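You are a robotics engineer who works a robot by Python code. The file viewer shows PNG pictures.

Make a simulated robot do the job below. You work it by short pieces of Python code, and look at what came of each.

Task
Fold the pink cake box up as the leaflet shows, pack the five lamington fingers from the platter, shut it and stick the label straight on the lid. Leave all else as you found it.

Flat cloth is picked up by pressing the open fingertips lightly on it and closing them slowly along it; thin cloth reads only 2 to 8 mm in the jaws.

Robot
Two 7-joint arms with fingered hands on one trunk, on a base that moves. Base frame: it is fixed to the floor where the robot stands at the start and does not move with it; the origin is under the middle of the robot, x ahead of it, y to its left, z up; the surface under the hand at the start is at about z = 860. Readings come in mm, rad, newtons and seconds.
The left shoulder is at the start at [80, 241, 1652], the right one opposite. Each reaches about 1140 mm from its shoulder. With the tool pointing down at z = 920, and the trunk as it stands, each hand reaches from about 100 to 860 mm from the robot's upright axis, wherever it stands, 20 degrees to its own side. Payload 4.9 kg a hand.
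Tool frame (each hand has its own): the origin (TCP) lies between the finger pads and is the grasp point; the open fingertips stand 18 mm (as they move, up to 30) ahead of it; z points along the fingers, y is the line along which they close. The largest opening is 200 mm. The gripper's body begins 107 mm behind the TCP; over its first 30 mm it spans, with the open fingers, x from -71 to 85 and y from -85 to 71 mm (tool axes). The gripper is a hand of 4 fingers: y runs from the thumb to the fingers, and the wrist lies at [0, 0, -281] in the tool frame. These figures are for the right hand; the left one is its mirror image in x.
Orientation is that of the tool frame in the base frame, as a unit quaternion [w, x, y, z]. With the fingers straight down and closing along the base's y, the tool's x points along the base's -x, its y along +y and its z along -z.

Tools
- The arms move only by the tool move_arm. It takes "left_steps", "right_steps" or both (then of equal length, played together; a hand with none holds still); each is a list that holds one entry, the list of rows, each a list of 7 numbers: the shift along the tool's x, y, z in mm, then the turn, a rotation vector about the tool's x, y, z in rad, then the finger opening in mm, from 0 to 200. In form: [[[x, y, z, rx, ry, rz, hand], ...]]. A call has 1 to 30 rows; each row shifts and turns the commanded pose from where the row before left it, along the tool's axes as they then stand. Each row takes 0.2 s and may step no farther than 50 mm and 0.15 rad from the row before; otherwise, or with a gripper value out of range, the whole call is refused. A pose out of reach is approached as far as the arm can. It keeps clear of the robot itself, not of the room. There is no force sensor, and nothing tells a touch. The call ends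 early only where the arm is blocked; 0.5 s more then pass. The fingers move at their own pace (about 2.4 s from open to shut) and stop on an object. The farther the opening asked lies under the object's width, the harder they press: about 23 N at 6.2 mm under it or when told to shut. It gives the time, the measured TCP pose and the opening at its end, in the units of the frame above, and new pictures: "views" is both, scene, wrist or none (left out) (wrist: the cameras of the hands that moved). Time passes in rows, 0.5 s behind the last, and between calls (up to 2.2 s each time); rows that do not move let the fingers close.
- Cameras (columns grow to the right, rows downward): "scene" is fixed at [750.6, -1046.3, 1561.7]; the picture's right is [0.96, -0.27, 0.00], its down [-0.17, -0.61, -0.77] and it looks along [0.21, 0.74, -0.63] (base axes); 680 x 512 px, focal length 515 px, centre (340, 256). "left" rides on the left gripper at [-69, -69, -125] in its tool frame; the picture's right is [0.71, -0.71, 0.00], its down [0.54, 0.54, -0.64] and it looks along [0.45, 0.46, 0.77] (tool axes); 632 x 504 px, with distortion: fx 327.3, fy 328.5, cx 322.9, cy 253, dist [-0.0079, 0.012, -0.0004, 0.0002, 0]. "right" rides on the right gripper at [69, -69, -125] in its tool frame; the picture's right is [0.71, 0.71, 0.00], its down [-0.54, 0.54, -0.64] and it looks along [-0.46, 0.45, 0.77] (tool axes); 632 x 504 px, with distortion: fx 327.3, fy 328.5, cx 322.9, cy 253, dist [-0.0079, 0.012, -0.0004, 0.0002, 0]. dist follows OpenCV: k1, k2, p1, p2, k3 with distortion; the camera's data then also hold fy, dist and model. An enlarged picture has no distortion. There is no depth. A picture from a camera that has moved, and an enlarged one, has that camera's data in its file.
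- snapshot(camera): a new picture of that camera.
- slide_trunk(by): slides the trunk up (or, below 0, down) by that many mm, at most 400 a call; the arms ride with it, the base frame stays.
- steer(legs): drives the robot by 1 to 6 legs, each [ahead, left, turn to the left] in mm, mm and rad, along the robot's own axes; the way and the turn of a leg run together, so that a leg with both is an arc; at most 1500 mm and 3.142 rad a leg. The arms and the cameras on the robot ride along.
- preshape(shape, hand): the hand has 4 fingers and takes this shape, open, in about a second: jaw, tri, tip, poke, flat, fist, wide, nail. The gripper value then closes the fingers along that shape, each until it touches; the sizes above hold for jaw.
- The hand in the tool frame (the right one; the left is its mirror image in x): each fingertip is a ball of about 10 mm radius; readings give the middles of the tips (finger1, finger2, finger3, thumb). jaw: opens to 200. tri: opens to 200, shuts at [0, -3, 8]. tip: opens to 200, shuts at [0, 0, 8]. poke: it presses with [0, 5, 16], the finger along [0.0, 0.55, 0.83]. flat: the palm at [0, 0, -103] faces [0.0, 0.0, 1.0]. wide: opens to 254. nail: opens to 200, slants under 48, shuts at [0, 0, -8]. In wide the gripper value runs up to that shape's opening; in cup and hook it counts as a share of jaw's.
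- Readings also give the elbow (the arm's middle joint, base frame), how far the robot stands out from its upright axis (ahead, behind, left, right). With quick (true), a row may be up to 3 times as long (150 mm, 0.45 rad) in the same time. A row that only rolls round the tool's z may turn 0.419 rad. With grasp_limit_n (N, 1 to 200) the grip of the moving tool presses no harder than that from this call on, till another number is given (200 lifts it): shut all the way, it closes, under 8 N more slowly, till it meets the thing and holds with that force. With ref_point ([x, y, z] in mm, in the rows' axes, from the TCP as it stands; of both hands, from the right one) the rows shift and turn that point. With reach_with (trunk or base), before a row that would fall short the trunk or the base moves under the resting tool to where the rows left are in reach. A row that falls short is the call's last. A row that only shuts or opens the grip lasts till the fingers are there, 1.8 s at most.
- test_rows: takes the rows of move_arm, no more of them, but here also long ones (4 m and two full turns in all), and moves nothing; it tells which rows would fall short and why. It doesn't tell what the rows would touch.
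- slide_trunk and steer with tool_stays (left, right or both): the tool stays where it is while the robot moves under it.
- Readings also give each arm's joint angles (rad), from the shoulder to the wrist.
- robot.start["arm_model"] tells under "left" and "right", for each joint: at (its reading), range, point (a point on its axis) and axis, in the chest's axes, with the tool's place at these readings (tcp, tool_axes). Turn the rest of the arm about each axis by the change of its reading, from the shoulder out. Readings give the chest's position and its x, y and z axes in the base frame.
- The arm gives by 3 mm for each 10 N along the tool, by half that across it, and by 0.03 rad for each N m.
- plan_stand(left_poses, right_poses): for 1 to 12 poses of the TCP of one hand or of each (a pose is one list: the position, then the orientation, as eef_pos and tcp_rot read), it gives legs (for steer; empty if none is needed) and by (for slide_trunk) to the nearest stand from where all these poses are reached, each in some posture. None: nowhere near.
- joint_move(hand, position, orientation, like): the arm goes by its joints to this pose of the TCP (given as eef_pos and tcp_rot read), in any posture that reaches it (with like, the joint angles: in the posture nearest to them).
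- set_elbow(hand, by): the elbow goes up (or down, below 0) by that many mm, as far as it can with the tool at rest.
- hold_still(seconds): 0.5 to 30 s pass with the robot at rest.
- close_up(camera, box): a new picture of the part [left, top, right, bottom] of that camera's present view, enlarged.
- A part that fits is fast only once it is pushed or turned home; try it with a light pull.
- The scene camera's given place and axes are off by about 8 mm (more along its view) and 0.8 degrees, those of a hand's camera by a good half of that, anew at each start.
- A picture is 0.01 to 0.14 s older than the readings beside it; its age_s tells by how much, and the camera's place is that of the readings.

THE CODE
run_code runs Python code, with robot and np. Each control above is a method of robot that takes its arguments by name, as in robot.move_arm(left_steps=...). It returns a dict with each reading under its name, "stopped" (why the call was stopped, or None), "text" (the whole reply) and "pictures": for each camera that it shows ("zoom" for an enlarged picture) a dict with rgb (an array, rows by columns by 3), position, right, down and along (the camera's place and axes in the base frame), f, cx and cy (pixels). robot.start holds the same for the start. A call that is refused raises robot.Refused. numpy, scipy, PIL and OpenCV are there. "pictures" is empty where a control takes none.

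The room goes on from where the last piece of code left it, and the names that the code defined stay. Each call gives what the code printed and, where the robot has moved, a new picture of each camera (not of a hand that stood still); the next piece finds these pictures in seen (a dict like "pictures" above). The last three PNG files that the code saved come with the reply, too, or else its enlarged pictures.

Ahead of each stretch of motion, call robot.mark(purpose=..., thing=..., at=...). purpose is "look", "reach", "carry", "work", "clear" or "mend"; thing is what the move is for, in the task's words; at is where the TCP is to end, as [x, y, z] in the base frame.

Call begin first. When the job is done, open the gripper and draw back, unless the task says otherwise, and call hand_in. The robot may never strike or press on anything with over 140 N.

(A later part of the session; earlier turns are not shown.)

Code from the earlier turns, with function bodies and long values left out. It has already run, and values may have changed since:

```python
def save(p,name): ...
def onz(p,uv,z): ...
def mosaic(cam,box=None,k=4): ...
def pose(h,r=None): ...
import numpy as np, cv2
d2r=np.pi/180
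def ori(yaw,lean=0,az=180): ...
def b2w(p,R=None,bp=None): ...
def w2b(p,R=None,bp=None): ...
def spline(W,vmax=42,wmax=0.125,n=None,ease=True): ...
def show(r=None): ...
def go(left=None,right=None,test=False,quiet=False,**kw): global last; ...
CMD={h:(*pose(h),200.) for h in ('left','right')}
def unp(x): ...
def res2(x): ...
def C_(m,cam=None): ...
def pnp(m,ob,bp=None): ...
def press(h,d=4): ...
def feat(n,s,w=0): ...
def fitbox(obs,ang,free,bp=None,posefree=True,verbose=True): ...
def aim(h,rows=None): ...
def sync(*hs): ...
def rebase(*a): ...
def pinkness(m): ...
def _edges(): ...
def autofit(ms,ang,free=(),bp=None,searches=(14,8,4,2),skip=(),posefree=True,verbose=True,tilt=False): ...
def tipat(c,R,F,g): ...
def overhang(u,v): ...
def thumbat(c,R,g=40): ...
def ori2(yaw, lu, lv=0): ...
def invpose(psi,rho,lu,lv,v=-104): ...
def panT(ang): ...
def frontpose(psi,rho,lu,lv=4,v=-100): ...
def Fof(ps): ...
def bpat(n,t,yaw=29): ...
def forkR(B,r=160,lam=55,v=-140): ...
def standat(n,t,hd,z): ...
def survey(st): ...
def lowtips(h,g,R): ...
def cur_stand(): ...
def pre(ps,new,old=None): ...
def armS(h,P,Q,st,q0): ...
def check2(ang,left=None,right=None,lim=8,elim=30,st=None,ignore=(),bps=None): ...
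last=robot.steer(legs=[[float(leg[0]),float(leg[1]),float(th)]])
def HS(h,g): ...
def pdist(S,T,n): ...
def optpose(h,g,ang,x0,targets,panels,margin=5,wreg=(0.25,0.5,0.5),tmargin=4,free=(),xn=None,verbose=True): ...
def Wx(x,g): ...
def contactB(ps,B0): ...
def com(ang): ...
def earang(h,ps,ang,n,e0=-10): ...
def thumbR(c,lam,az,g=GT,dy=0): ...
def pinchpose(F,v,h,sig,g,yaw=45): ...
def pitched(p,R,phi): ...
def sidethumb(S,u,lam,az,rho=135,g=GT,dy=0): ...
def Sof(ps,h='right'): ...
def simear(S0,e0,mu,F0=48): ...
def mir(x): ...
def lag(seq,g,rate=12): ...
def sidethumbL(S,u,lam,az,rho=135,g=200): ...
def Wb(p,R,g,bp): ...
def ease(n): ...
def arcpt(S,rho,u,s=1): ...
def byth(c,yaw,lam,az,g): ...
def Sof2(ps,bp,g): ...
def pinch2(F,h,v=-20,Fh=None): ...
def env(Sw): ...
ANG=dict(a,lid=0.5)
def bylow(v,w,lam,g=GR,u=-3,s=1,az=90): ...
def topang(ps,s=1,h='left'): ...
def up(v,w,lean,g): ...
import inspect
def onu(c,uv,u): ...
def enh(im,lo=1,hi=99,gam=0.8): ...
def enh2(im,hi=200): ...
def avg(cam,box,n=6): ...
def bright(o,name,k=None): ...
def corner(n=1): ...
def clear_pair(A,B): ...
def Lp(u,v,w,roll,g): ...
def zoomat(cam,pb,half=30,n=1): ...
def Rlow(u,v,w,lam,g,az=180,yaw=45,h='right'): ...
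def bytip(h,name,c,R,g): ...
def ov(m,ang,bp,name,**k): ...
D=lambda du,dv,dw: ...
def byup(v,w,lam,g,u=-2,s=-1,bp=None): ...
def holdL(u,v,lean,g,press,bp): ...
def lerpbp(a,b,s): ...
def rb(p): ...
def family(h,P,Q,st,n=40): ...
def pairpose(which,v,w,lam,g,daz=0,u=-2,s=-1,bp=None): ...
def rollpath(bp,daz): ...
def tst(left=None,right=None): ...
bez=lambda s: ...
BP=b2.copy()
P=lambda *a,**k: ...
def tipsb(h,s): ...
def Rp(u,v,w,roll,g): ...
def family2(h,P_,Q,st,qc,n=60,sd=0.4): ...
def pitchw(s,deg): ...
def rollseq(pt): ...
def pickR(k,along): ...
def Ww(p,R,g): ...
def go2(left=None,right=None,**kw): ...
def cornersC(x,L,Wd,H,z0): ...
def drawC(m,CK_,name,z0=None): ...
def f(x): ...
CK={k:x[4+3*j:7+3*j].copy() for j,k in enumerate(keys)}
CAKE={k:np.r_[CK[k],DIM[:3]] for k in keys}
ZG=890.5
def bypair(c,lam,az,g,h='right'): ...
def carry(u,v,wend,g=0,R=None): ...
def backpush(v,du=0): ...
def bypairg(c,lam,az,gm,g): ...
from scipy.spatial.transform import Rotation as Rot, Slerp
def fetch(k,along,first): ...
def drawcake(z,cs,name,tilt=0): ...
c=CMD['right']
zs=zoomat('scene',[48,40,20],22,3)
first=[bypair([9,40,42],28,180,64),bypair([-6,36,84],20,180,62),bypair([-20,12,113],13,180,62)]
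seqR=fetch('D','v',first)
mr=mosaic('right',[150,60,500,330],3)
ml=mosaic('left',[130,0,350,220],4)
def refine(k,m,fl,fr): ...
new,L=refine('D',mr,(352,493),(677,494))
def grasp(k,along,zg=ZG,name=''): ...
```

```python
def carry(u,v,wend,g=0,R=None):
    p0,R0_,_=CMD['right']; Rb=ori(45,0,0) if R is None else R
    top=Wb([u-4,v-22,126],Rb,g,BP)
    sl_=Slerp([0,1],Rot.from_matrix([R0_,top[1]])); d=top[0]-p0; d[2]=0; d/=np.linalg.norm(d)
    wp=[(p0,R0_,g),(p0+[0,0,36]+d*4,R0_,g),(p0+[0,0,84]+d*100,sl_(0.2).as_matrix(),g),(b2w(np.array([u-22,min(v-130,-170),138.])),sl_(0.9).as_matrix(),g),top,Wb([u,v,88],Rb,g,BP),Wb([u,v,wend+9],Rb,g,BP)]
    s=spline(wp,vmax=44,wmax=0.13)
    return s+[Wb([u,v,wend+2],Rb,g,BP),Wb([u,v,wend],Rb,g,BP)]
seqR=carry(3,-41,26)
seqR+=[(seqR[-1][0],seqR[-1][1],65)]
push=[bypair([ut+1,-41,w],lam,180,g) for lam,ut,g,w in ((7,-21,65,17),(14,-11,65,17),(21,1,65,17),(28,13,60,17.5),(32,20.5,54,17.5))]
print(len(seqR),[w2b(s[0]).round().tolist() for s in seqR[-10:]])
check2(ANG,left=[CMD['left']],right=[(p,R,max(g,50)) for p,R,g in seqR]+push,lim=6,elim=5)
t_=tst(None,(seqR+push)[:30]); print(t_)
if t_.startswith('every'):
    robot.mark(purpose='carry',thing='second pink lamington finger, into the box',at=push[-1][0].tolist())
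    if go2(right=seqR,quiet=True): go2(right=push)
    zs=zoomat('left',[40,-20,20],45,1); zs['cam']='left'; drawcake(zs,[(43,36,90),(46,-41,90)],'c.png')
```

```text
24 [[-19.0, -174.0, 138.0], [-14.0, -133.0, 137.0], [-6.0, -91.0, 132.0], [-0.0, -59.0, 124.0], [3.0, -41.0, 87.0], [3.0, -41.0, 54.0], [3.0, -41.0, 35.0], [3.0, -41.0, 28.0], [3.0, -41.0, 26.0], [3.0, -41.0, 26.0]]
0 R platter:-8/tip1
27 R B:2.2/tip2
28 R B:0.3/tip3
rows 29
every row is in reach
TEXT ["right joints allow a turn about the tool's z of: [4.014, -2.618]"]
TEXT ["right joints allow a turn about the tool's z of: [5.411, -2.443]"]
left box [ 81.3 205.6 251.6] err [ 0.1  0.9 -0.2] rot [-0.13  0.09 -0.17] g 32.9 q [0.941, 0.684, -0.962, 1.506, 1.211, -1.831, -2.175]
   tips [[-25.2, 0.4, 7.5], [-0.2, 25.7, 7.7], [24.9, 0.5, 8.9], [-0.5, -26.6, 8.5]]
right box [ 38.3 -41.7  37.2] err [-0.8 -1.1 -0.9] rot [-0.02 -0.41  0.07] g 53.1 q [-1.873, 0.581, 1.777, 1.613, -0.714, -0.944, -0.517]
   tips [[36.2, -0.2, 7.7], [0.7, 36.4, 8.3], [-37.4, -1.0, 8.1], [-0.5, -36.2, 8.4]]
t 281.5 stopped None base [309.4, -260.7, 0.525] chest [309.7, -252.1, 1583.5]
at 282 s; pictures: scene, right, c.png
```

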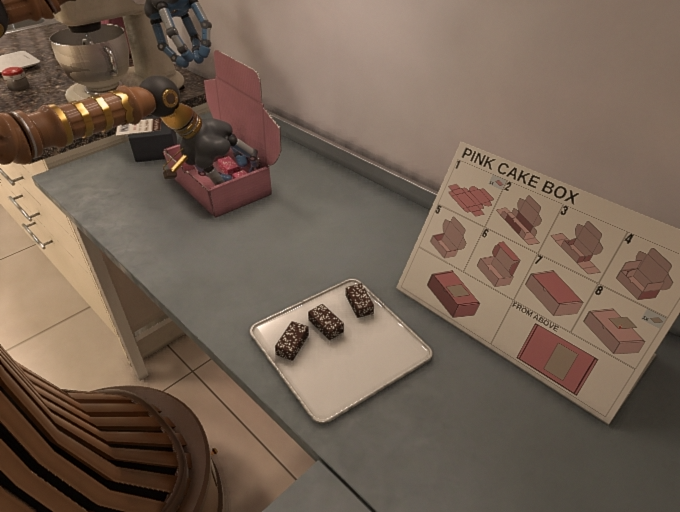

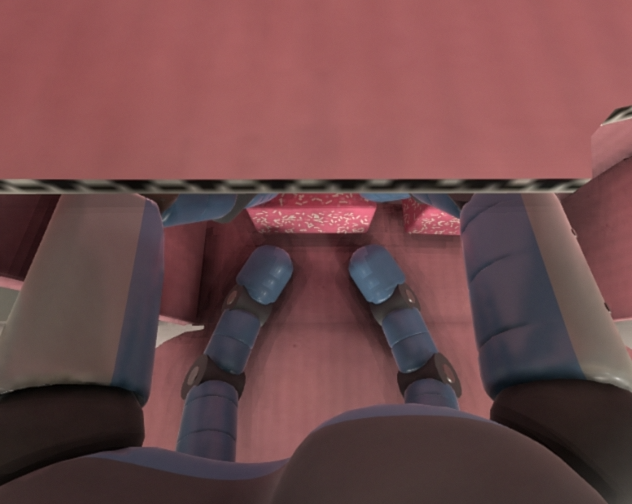

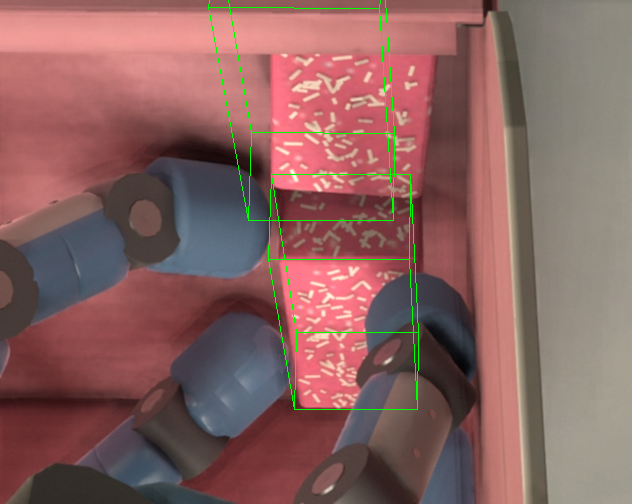

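```python
first=[bypair([14,-41,42],28,180,56),bypair([-2,-45,84],20,180,58),bypair([-18,-68,113],13,180,60)]
def fetch(k,along,first,zend=918):
    c=CK[k]; Rk=ori(pickR(k,along),0,0); p0,R0_,g0=first[-1]
    sl_=Slerp([0,1],Rot.from_matrix([R0_,Rk])); pb=w2b(p0)
    end=np.array([c[0],c[1],zend],float); d=p0-end; d[2]=0; d/=np.linalg.norm(d)
    wp=[CMD['right']]+first+[(b2w(np.array([pb[0]-22,min(pb[1]-110,-160),136.])),sl_(0.27).as_matrix(),62),(end+d*100+[0,0,54],sl_(0.85).as_matrix(),66),(end+d*18+[0,0,24],sl_(0.99).as_matrix(),66),(end,Rk,66)]
    return spline(wp,vmax=46,wmax=0.135)
seqR=fetch('B','u',first)
check2(ANG,left=[CMD['left']],right=seqR,lim=5,elim=8)
t_=tst(None,seqR); print(t_)
if t_.startswith('every'):
    robot.mark(purpose='reach',thing='first chocolate lamington finger on the platter',at=seqR[-1][0].tolist())
    go2(right=seqR)
    mr=mosaic('right',[150,60,500,330],3); drawC(C_(mr),{k:CK[k] for k in 'ABC'},'a.png')
    ml=mosaic('left',[130,0,350,220],4); ml['f32']=ml['rgb'].astype(float); drawcake(ml,[(49,42,90),(46,-41,90)],'b.png')
```

```text
0 R B:4.3/tip2
17 R platter:0/tip1
rows 18
every row is in reach
TEXT ["right joints allow a turn about the tool's z of: [4.189, -3.142]"]
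left box [ 81.4 205.6 251.5] err [ 0.2  0.9 -0.3] rot [-0.13  0.09 -0.17] g 32.9 q [0.942, 0.686, -0.96, 1.508, 1.213, -1.833, -2.175]
   tips [[-25.2, 0.4, 7.5], [-0.2, 25.7, 7.7], [24.9, 0.5, 8.9], [-0.5, -26.6, 8.5]]
right box [ -87.  -547.5   58.2] err [ 1.5 -0.6  2.1] rot [-0.09 -0.06  0.34] g 64.0 q [-0.923, 0.661, 2.039, 1.962, -0.578, -1.614, -0.353]
   tips [[42.0, 0.1, 8.9], [0.8, 42.8, 8.4], [-43.2, 0.5, 7.9], [0.6, -42.9, 8.0]]
t 285.8 stopped None base [309.4, -260.7, 0.525] chest [311.4, -253.2, 1581.4]
at 286 s; pictures: scene, right, a.png, b.png
```

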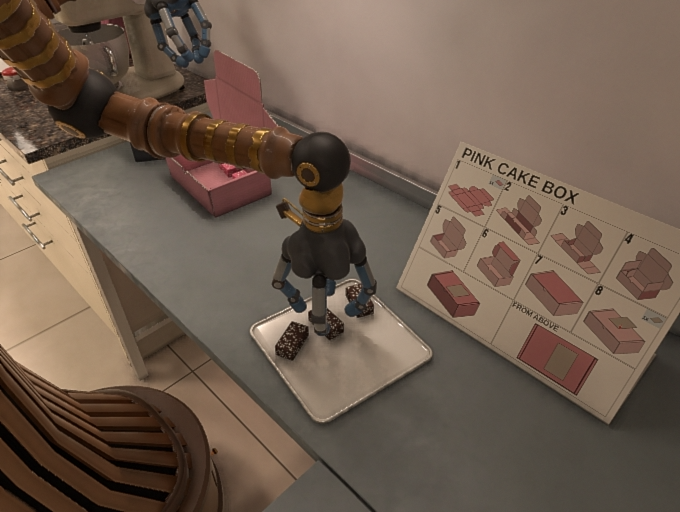

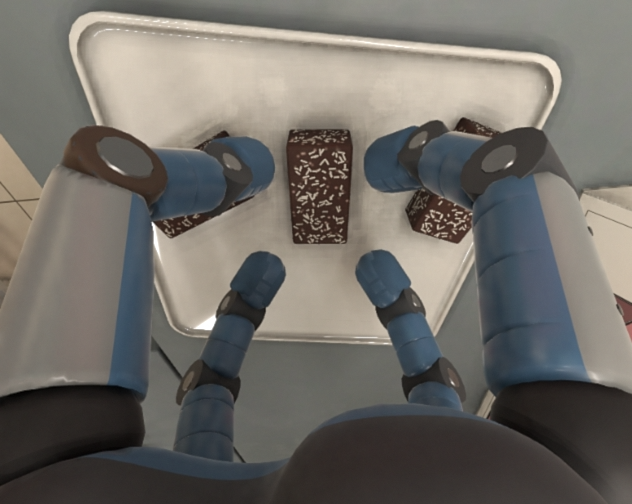

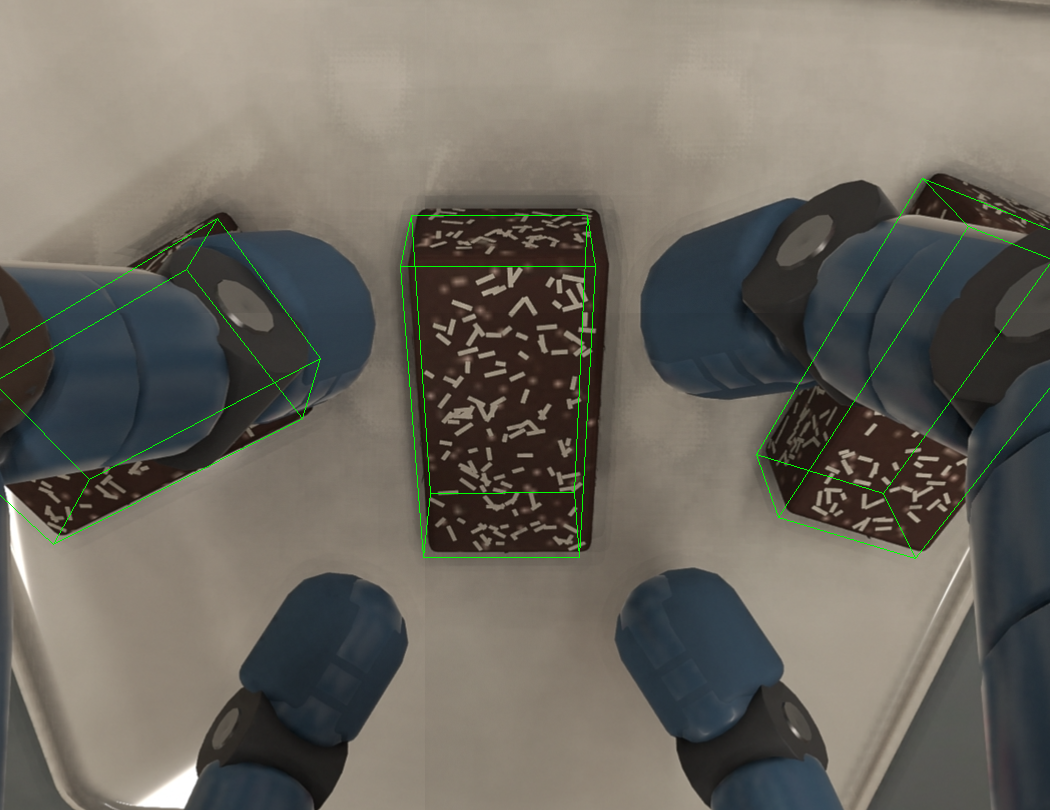

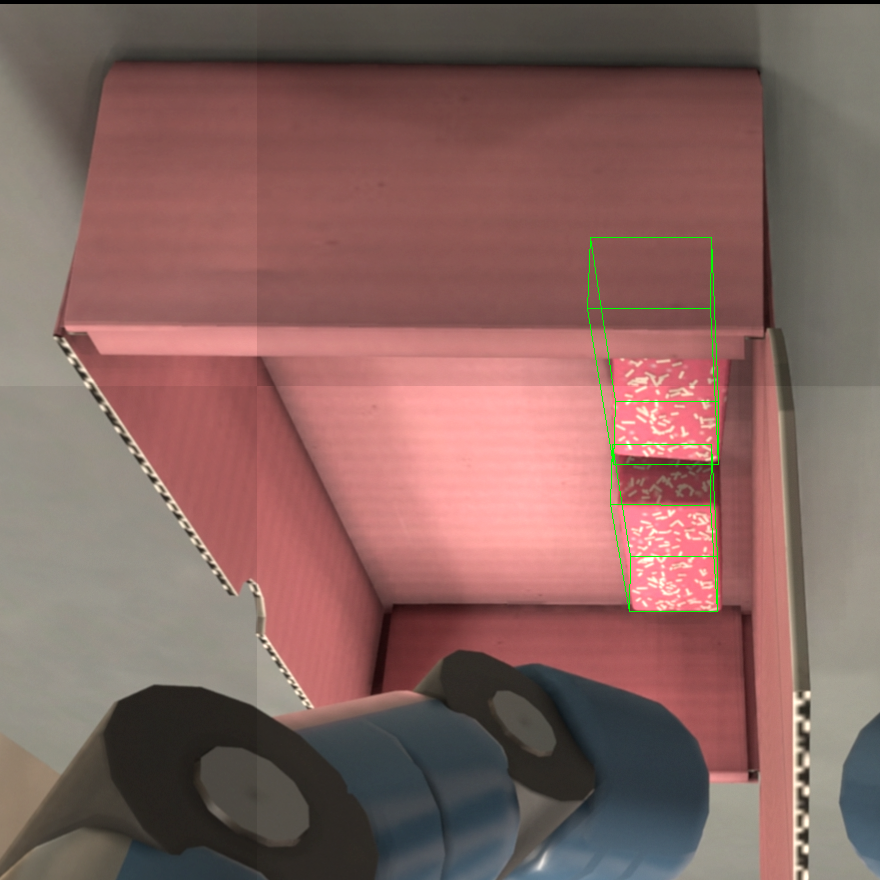

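```python
rt=mr['right'][:2]/np.linalg.norm(mr['right'][:2]); tc=mr['position'][:2]-CK['B'][:2]; tc/=np.linalg.norm(tc)
for k in 'ABC': CK[k][:2]+=rt*1.6+tc*1.2
o=b2w(np.array([1.5,-0.5,0])); BP[0],BP[1]=o[0],o[1]
grasp('B','u',888.5,'first chocolate lamington finger on the platter')
hang=pose('right')[0][2]-866
seqR=carry(-12,45,hang+1.8)
seqR+=[(seqR[-1][0],seqR[-1][1],62)]
print(hang,len(seqR))
check2(ANG,left=[CMD['left']],right=[(p,R,max(g,50)) for p,R,g in seqR],lim=8,elim=5)
print(tst(None,seqR))
```

```text
TEXT ["right joints allow a turn about the tool's z of: [4.189, -3.142]"]
left box [ 80.  205.9 251.5] err [ 0.3  0.8 -0.3] rot [-0.13  0.09 -0.17] g 32.9 q [0.942, 0.686, -0.962, 1.508, 1.213, -1.833, -2.175]
   tips [[-25.2, 0.4, 7.5], [-0.2, 25.7, 7.7], [24.9, 0.5, 8.9], [-0.5, -26.6, 8.5]]
right box [ -86.6 -544.7   27.8] err [ 2.9 -0.1  1.2] rot [-0.09 -0.06  0.34] g 48.7 q [-0.932, 0.651, 2.072, 1.897, -0.557, -1.548, -0.335]
   tips [[34.9, 2.5, 7.9], [1.4, 33.3, 7.5], [-33.7, -1.0, 9.1], [0.1, -33.4, 8.5]]
t 287.8 stopped None base [309.4, -260.7, 0.525] chest [311.4, -253.3, 1581.4]
[ 894.3 -424.2  889.7]
23.700000000000045 25
0 R platter:-10/tip1
23 R base:7.0/tip1
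24 R base:7.0/tip1 F:7.0/f1_1 eBL:7.8/f2_1 eFL:7.8/f1_1 sL:4.5/f1_1 iL:4.3/f1_1
rows 25
every row is in reach
at 288 s; pictures: scene, right
```

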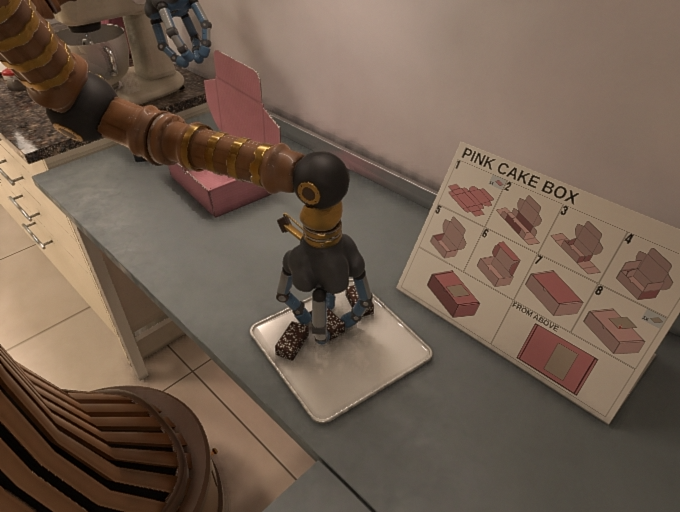

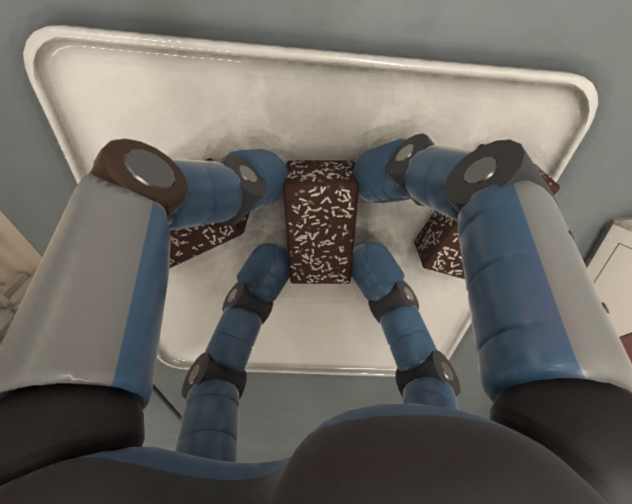

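```python
robot.mark(purpose='carry',thing='first chocolate lamington finger, into the box',at=seqR[-1][0].tolist())
ok=go2(right=seqR)
s0=robot.snapshot(camera='right')['pictures']['right']; save(s0,'c.png')
R45=ori(45,0,0)
first=[Wb([-11,44,52],R45,61,BP),Wb([-11,38,92],R45,61,BP),Wb([-13,10,120],R45,61,BP)]
seqR=fetch('A','u',first)
check2(ANG,left=[CMD['left']],right=seqR,lim=5,elim=8)
t_=tst(None,seqR); print(t_)
if ok and t_.startswith('every'):
    robot.mark(purpose='reach',thing='second chocolate lamington finger on the platter',at=seqR[-1][0].tolist())
    go2(right=seqR)
    mr=mosaic('right',[150,60,500,330],3); drawC(C_(mr),{k:CK[k] for k in 'AC'},'a.png')
    ml=mosaic('left',[130,0,350,220],4); ml['f32']=ml['rgb'].astype(float); drawcake(ml,[(49,42,90),(46,-41,90),(-13,45,0)],'b.png')
```

```text
TEXT ["right joints allow a turn about the tool's z of: [3.84, -2.793]"]
left box [ 79.8 206.1 251.6] err [ 0.1  0.9 -0.2] rot [-0.13  0.09 -0.17] g 32.9 q [0.942, 0.684, -0.962, 1.511, 1.211, -1.833, -2.171]
   tips [[-25.2, 0.4, 7.5], [-0.2, 25.7, 7.7], [24.9, 0.5, 8.9], [-0.5, -26.6, 8.5]]
right box [-13.3  43.1  24. ] err [-0.4 -2.3 -1.5] rot [-0.16 -0.2   0.28] g 61.2 q [-1.438, 0.773, 1.511, 1.29, -0.787, -1.407, -0.572]
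   tips [[40.7, 0.0, 7.4], [0.8, 41.0, 7.8], [-40.6, -0.3, 9.1], [0.0, -40.2, 7.8]]
t 294.1 stopped None base [309.4, -260.7, 0.525] chest [308.6, -251.3, 1582.5]
17 R platter:0/tip2
rows 18
every row is in reach
TEXT ["right joints allow a turn about the tool's z of: [6.283, -0.873]"]
left box [ 79.9 205.9 251.7] err [ 0.2  0.7 -0.1] rot [-0.13  0.09 -0.17] g 32.9 q [0.942, 0.686, -0.962, 1.504, 1.211, -1.831, -2.178]
   tips [[-25.2, 0.4, 7.5], [-0.2, 25.7, 7.7], [24.9, 0.5, 8.9], [-0.5, -26.6, 8.5]]
right box [-159.2 -543.9   53.7] err [ 0.9 -1.  -2.4] rot [-0.34 -0.13  0.01] g 64.1 q [-1.328, 0.504, 2.325, 2.08, -0.365, -1.703, -2.279]
   tips [[41.7, -0.1, 9.3], [-0.9, 42.3, 8.8], [-41.6, 0.5, 8.7], [-0.1, -42.3, 8.3]]
t 298.6 stopped None base [309.4, -260.7, 0.525] chest [309.8, -254.1, 1583.4]
at 299 s; pictures: scene, right, c.png, a.png, b.png
```

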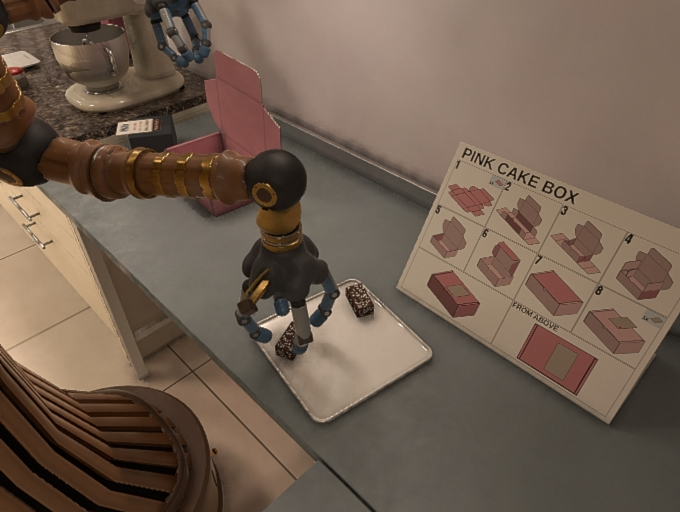

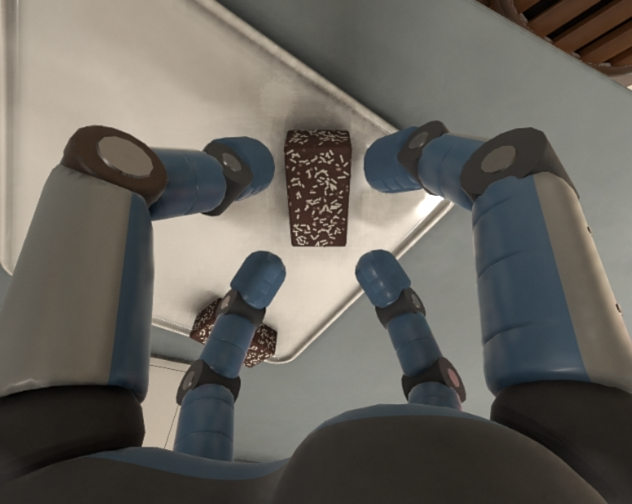

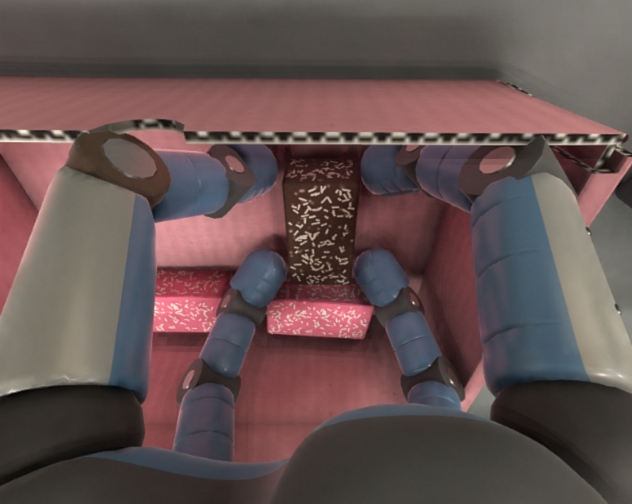

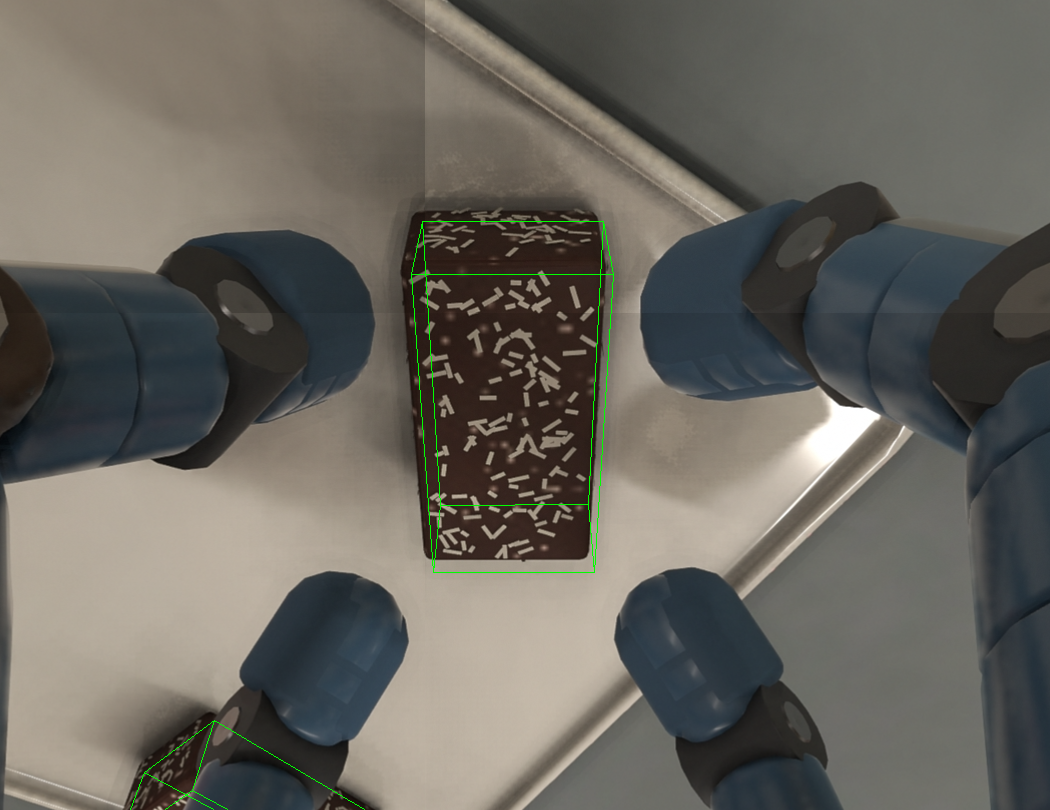

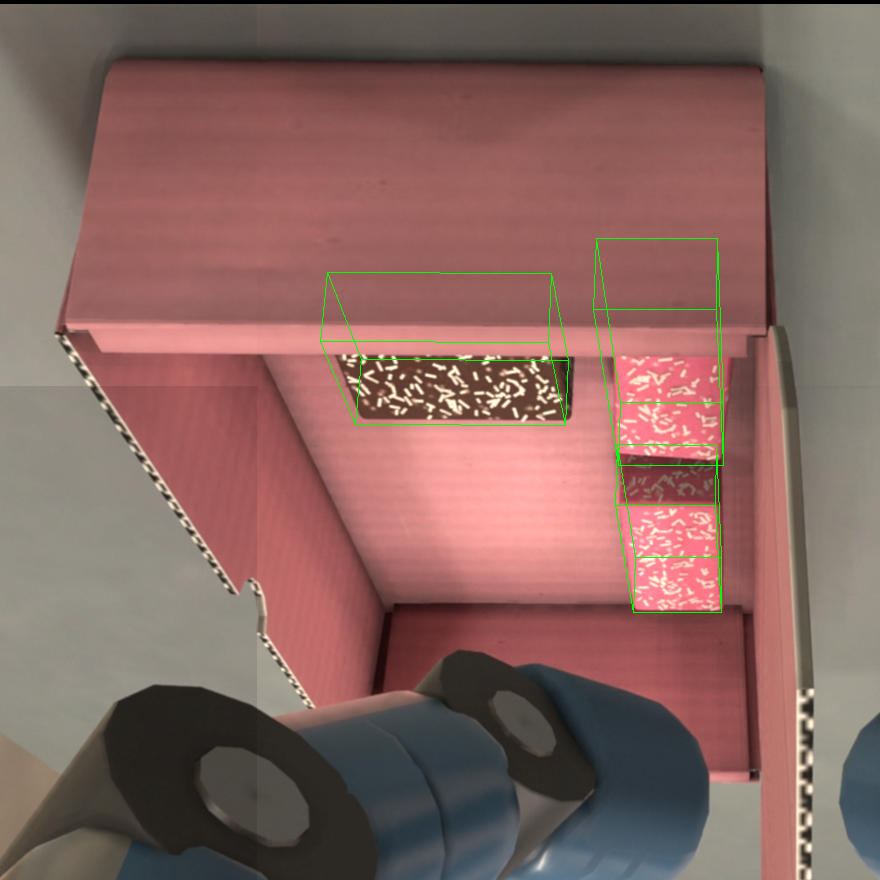

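```python
rt=mr['right'][:2]/np.linalg.norm(mr['right'][:2]); tc=mr['position'][:2]-CK['A'][:2]; tc/=np.linalg.norm(tc)
CK['A'][:2]+=rt*-1.3+tc*2
ok=grasp('A','u',890.5,'second chocolate lamington finger on the platter')
s0=robot.snapshot(camera='right')['pictures']['right']; save(s0,'c.png')
hang=pose('right')[0][2]-866
seqR=carry(-12,-10,hang+5)[:-1]
seqR+=[Wb([-12,-4,hang+4.5],R45,0,BP),Wb([-12,10,hang+4.5],R45,0,BP),Wb([-12,18,hang+3.5],R45,0,BP),Wb([-12,19,hang+2],R45,0,BP)]
seqR+=[(seqR[-1][0],seqR[-1][1],62)]
print(hang,len(seqR),last['right_grip_width'])
check2(ANG,left=[CMD['left']],right=[(p,R,max(g,50)) for p,R,g in seqR],lim=8,elim=5)
print(tst(None,seqR))
```

```text
TEXT ["right joints allow a turn about the tool's z of: [6.283, -0.873]"]
left box [ 79.9 206.1 251.5] err [ 0.2  0.9 -0.3] rot [-0.13  0.09 -0.17] g 32.9 q [0.942, 0.686, -0.962, 1.504, 1.213, -1.831, -2.178]
   tips [[-25.2, 0.4, 7.5], [-0.2, 25.7, 7.7], [24.9, 0.5, 8.9], [-0.5, -26.6, 8.5]]
right box [-160.4 -544.4   28.9] err [ 1.  -0.6 -1.4] rot [-0.34 -0.13  0.01] g 50.5 q [-1.326, 0.504, 2.346, 2.026, -0.354, -1.646, -2.279]
   tips [[34.5, 3.1, 7.9], [1.5, 34.1, 7.2], [-34.1, -1.6, 7.4], [-0.4, -32.9, 8.4]]
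t 300.6 stopped None base [309.4, -260.7, 0.525] chest [309.9, -254.0, 1583.4]
[ 826.6 -453.6  890.8]
24.799999999999955 24 50.5
0 R platter:-6/tip2
23 R F:7.1/f1_1
rows 24
every row is in reach
at 301 s; pictures: scene, right, c.png
```

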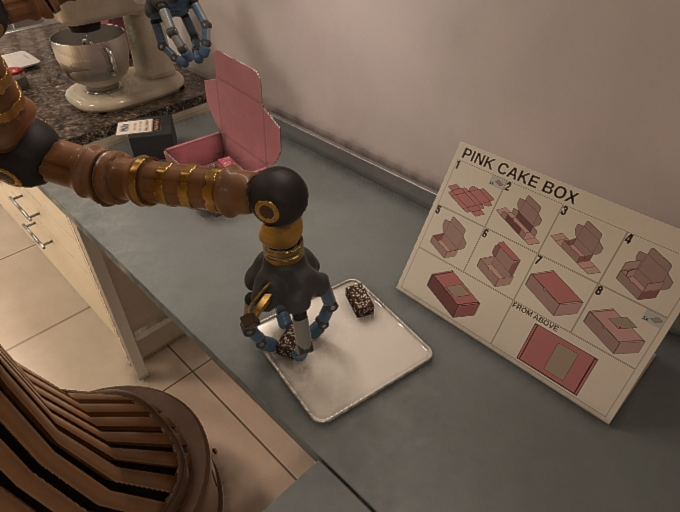

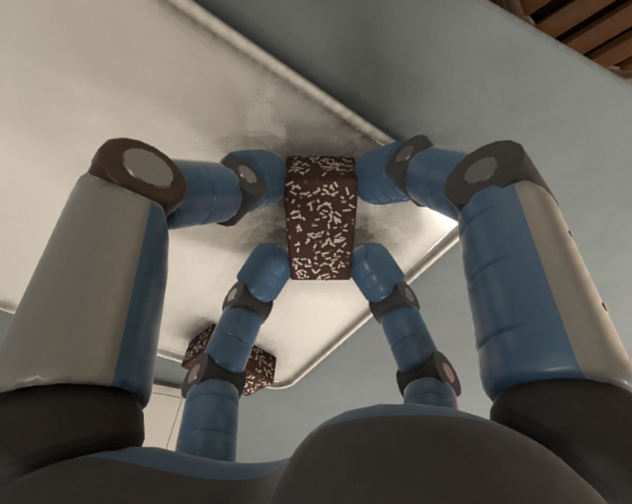

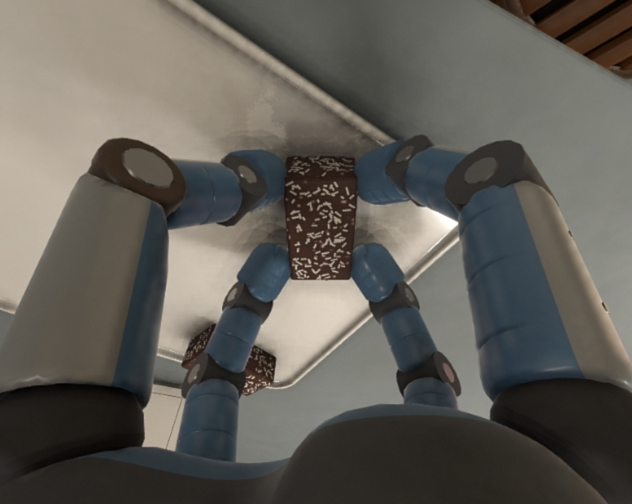

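```python
robot.mark(purpose='carry',thing='second chocolate lamington finger, into the box',at=seqR[-1][0].tolist())
ok=go2(right=seqR)
s0=robot.snapshot(camera='right')['pictures']['right']; save(s0,'c.png')
first=[Wb([-11,18.5,54],R45,61,BP),Wb([-11,13,92],R45,61,BP),Wb([-13,-15,120],R45,61,BP)]
seqR=fetch('C','u',first)
check2(ANG,left=[CMD['left']],right=seqR,lim=5,elim=8)
t_=tst(None,seqR); print(t_)
if ok and t_.startswith('every'):
    robot.mark(purpose='reach',thing='last chocolate lamington finger on the platter',at=seqR[-1][0].tolist())
    go2(right=seqR)
    mr=mosaic('right',[150,60,500,330],3); drawC(C_(mr),{k:CK[k] for k in 'C'},'a.png')
    ml=mosaic('left',[130,0,350,220],4); ml['f32']=ml['rgb'].astype(float); drawcake(ml,[(49,42,90),(46,-41,90),(-13,72,0),(-13,18,0)],'b.png')
```

```text
TEXT ["right joints allow a turn about the tool's z of: [3.84, -2.618]"]
left box [ 79.8 206.1 251.6] err [ 0.1  0.9 -0.2] rot [-0.13  0.09 -0.17] g 32.9 q [0.941, 0.684, -0.962, 1.51, 1.211, -1.831, -2.173]
   tips [[-25.2, 0.4, 7.5], [-0.2, 25.7, 7.7], [24.9, 0.5, 8.9], [-0.5, -26.6, 8.5]]
right box [-12.   17.7  26.5] err [ 0.5 -1.2 -0.3] rot [ 0.11 -0.02  0.16] g 62.2 q [-1.422, 0.993, 1.843, 1.356, -1.025, -1.223, -0.791]
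   tips [[40.6, 0.2, 8.7], [-0.6, 40.8, 7.8], [-40.1, 0.4, 8.3], [-0.2, -41.7, 8.0]]
t 306.8 stopped None base [309.4, -260.7, 0.525] chest [309.0, -251.6, 1582.1]
19 R platter:-1/tip1
rows 20
every row is in reach
TEXT ["right joints allow a turn about the tool's z of: [3.491, -3.665]"]
left box [ 79.7 206.3 251.7] err [-0.1  1.  -0.1] rot [-0.13  0.09 -0.17] g 32.9 q [0.946, 0.682, -0.962, 1.51, 1.211, -1.833, -2.176]
   tips [[-25.2, 0.4, 7.5], [-0.2, 25.7, 7.7], [24.9, 0.5, 8.9], [-0.5, -26.6, 8.5]]
right box [  -5.8 -542.8   56.6] err [ 1.4 -0.5  0.5] rot [-0.21 -0.1   0.16] g 64.0 q [-0.604, 1.011, 2.03, 1.787, -0.899, -1.312, -0.176]
   tips [[42.1, 0.2, 7.8], [0.6, 43.6, 8.2], [-42.6, -0.2, 8.1], [-0.5, -42.5, 8.5]]
t 311.2 stopped None base [309.4, -260.7, 0.525] chest [311.1, -253.5, 1582.4]
at 311 s; pictures: scene, right, c.png, a.png, b.png
```

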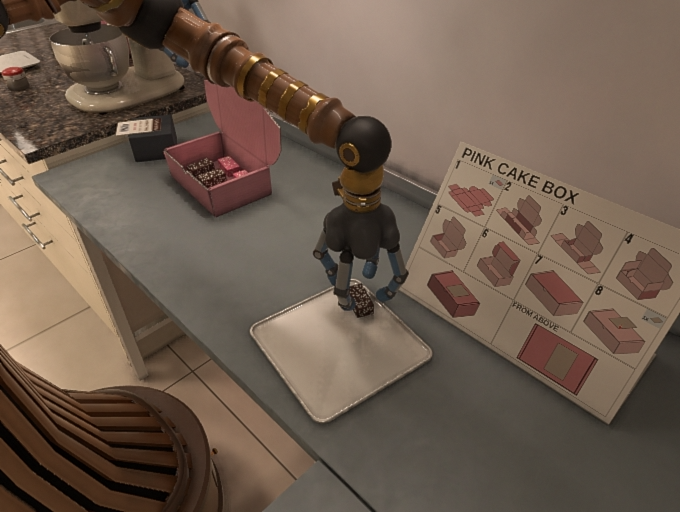

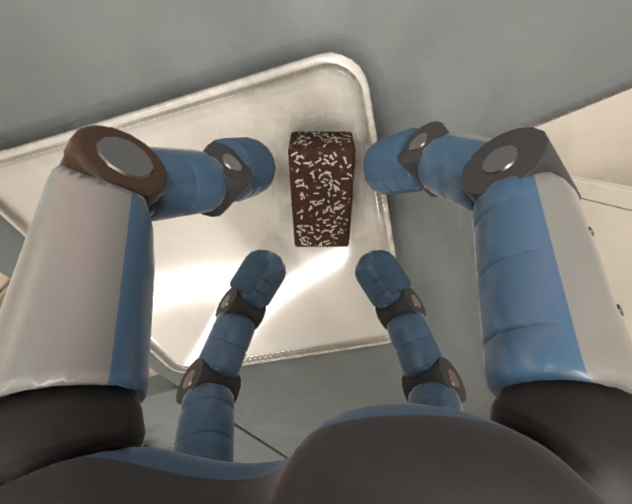

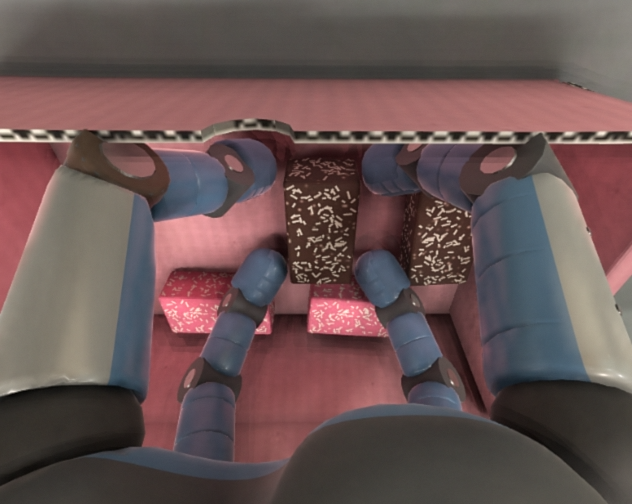

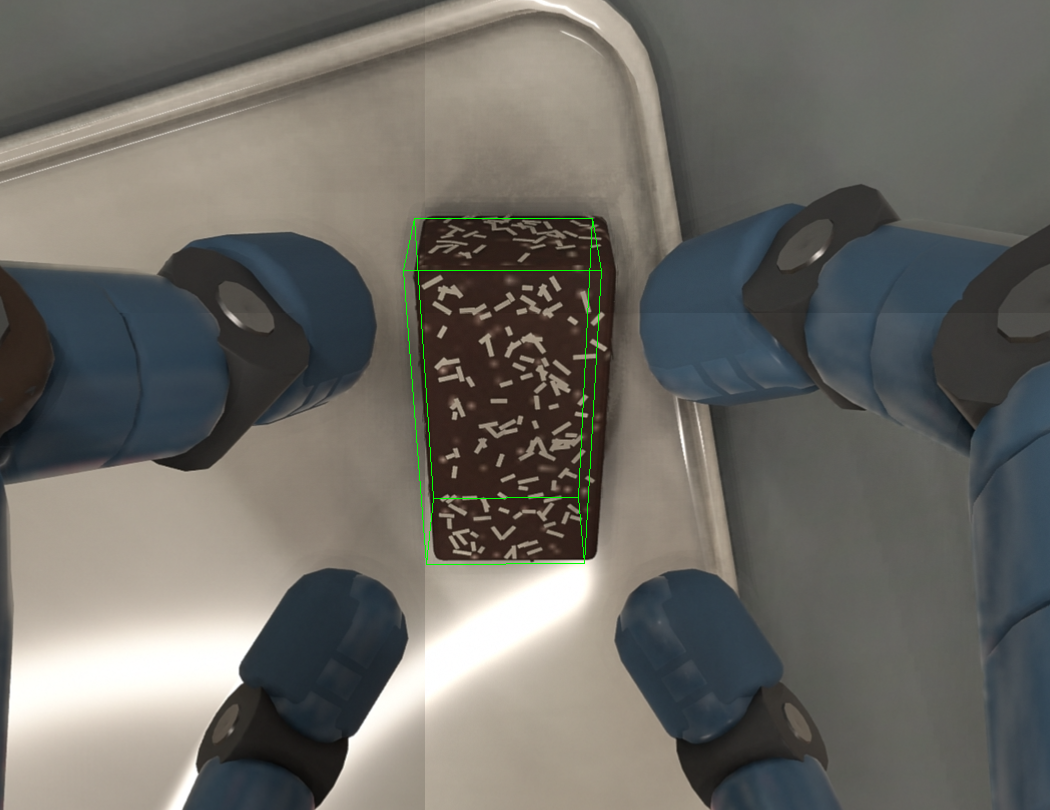

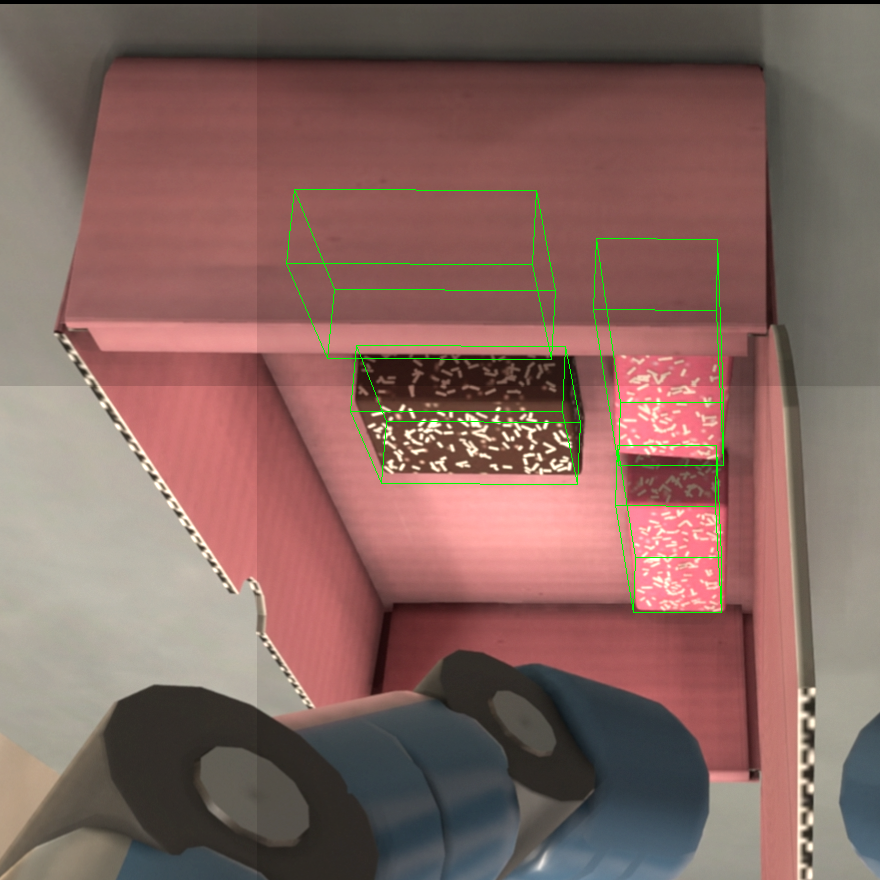

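```python
print(rb(last['right_elbow']),rb(last['left_elbow']))
st=cur_stand()+(last['chest position'][2],)
for x in family2('right',CMD['right'][0],CMD['right'][1],st,[-0.6,0.5,1.6,1.79,-0.5,-1.6,-0.1],n=40,sd=0.4)[::5]: print(x)
```

```text
[ 401.84  -59.41 1328.  ] [ 280.01  469.25 1252.3 ]
[ 410.13  -61.27 1337.64   -0.6     1.03    2.05    1.78   -0.92   -1.29   -0.17]
[ 306.62  -77.25 1231.61   -0.77    0.69    1.83    1.78   -0.66   -1.57    0.1 ]
[ 300.39  -80.26 1226.29   -0.78    0.67    1.82    1.78   -0.65   -1.58    0.12]
[ 265.45 -101.21 1198.62   -0.82    0.55    1.75    1.78   -0.55   -1.66    0.23]
[ 249.32 -113.33 1187.13   -0.84    0.49    1.72    1.78   -0.5    -1.69    0.28]
[ 227.56 -132.31 1173.     -0.86    0.42    1.67    1.78   -0.42   -1.72    0.36]
[ 212.16 -147.75 1164.05   -0.87    0.36    1.63    1.78   -0.37   -1.75    0.41]
[ 169.68 -200.82 1144.82   -0.86    0.19    1.46    1.78   -0.19   -1.8     0.6 ]
at 311 s; pictures: none, as the robot has not moved
```

```python
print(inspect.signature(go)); 
robot.mark(purpose='reach',thing='last chocolate lamington finger on the platter',at=CMD['right'][0].tolist())
r=robot.set_elbow(hand='right',by=-150); last=r
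show()
T,r_=aim('right'); F=np.array(last['right_fingertips']); print(T-(CMD['right'][0]+F@CMD['right'][1].T)); print(rb(last['right_elbow']))
T,r_=aim('left'); F=np.array(last['left_fingertips']); print(T-(CMD['left'][0]+F@CMD['left'][1].T))
```

```text
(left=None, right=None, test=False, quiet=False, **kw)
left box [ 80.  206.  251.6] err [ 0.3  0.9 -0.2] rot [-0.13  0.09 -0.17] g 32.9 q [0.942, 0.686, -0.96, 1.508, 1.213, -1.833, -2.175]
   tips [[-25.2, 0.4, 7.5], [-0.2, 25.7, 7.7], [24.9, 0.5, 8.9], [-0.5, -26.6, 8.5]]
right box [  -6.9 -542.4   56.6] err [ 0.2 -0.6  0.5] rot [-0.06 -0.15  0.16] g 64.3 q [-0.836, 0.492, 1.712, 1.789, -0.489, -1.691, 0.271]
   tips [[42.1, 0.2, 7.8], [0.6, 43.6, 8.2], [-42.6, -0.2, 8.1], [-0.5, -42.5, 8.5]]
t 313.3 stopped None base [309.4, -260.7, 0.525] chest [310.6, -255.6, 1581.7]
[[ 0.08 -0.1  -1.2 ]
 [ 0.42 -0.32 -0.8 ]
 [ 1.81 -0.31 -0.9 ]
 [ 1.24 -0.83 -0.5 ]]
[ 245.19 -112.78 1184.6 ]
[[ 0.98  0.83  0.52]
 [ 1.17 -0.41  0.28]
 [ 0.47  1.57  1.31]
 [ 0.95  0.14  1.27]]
at 313 s; pictures: scene
```

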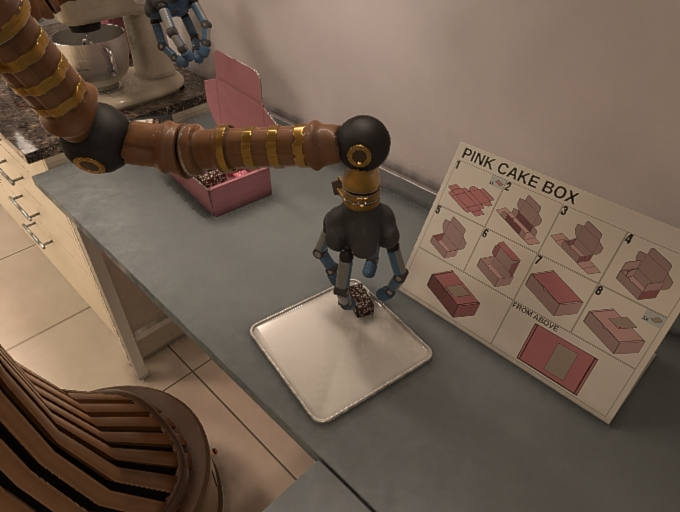

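```python
rt=mr['right'][:2]/np.linalg.norm(mr['right'][:2]); tc=mr['position'][:2]-CK['C'][:2]; tc/=np.linalg.norm(tc)
CK['C'][:2]+=rt*1.8+tc*0.5
ok=grasp('C','u',890.5,'last chocolate lamington finger on the platter')
hang=pose('right')[0][2]-866
seqR=carry(-12,-41,hang+2)
seqR+=[(seqR[-1][0],seqR[-1][1],61)]
print(hang,len(seqR),last['right_grip_width'])
check2(ANG,left=[CMD['left']],right=[(p,R,max(g,50)) for p,R,g in seqR],lim=8,elim=5)
print(tst(None,seqR))
```

```text
TEXT ["right joints allow a turn about the tool's z of: [3.491, -3.665]"]
left box [ 79.7 206.1 251.6] err [ 0.   0.9 -0.2] rot [-0.13  0.09 -0.17] g 32.9 q [0.944, 0.686, -0.96, 1.508, 1.213, -1.833, -2.175]
   tips [[-25.2, 0.4, 7.5], [-0.2, 25.7, 7.7], [24.9, 0.5, 8.9], [-0.5, -26.6, 8.5]]
right box [  -2.7 -542.2   29.5] err [2.3 0.1 0.9] rot [-0.06 -0.15  0.06] g 48.9 q [-0.831, 0.482, 1.723, 1.723, -0.473, -1.63, 0.288]
   tips [[37.0, 1.1, 8.3], [1.0, 37.0, 8.4], [-35.1, -0.9, 8.5], [-0.1, -35.4, 8.4]]
t 315.1 stopped None base [309.4, -260.7, 0.525] chest [310.4, -255.5, 1581.7]
[ 970.1 -388.3  891.4]
25.399999999999977 25 48.9
0 R platter:-8/tip1
24 R F:7.4/f1_1
rows 25
every row is in reach
at 315 s; pictures: scene, right
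```

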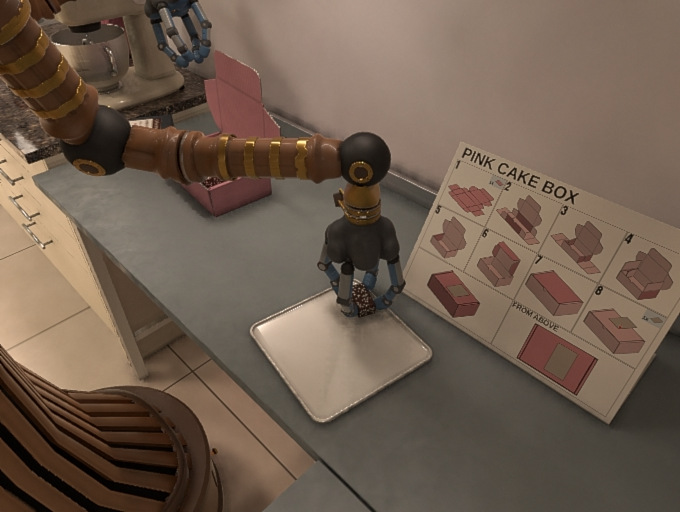

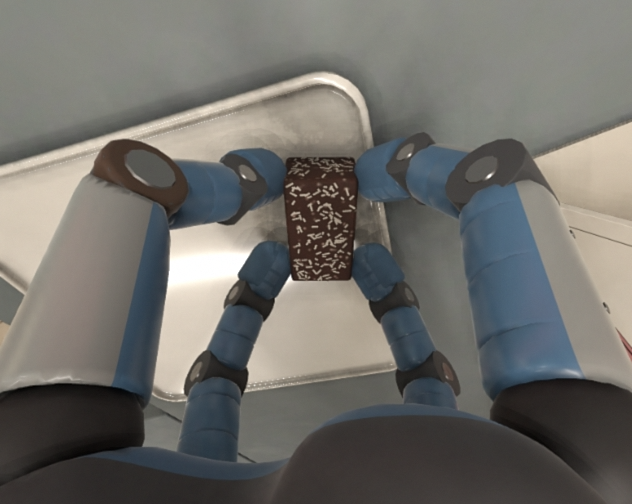

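```python
robot.mark(purpose='carry',thing='last chocolate lamington finger, into the box',at=seqR[-1][0].tolist())
ok=go2(right=seqR)
ms=mosaic('scene',[150,45,300,225],4); ml=mosaic('left',[130,0,350,345],3); mr=mosaic('right',None,2)
a2,b2=autofit([ms,ml,mr],dict(ANG),free=('F','B'),bp=BP.copy(),searches=(8,4,2))
print(w2b(np.r_[b2[:2],b2[3]]),(b2[2]-BP[2])/d2r)
ov(ms,a2,b2,'b.png'); ov(ml,a2,b2,'c.png')
mleaf2=mosaic('scene',[420,180,680,400],4); save(mleaf2,'a.png')
```

```text
TEXT ["right joints allow a turn about the tool's z of: [4.189, -2.618]"]
left box [ 79.9 206.1 251.6] err [ 0.2  0.9 -0.2] rot [-0.13  0.09 -0.17] g 32.9 q [0.941, 0.684, -0.962, 1.51, 1.211, -1.833, -2.171]
   tips [[-25.2, 0.4, 7.5], [-0.2, 25.7, 7.7], [24.9, 0.5, 8.9], [-0.5, -26.6, 8.5]]
right box [-11.1 -43.8  25.1] err [ 2.  -2.2 -2.3] rot [-0.16 -0.2   0.05] g 61.1 q [-1.499, 0.681, 1.587, 1.482, -0.684, -1.487, -0.703]
   tips [[38.7, 0.1, 7.4], [2.6, 36.4, 5.3], [-34.1, -4.6, 6.3], [-0.4, -39.0, 7.8]]
t 321.3 stopped None base [309.4, -260.7, 0.525] chest [309.7, -252.7, 1581.2]
shift [-0.36 -0.98 -0.14] pose [754.92 108.5 ] 23.5 {'F': (86.4, 0.3), 'B': (88.1, 0.1)} n [129, 49, 31] rms 0.46 camerr [[-0.   -0.   -0.  ]
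 [-0.32  0.72  1.94]
 [-0.01  1.23 -1.37]]
[-0.72 -0.76  0.  ] -0.13773860597044862
at 321 s; pictures: scene, right, b.png, c.png, a.png
```

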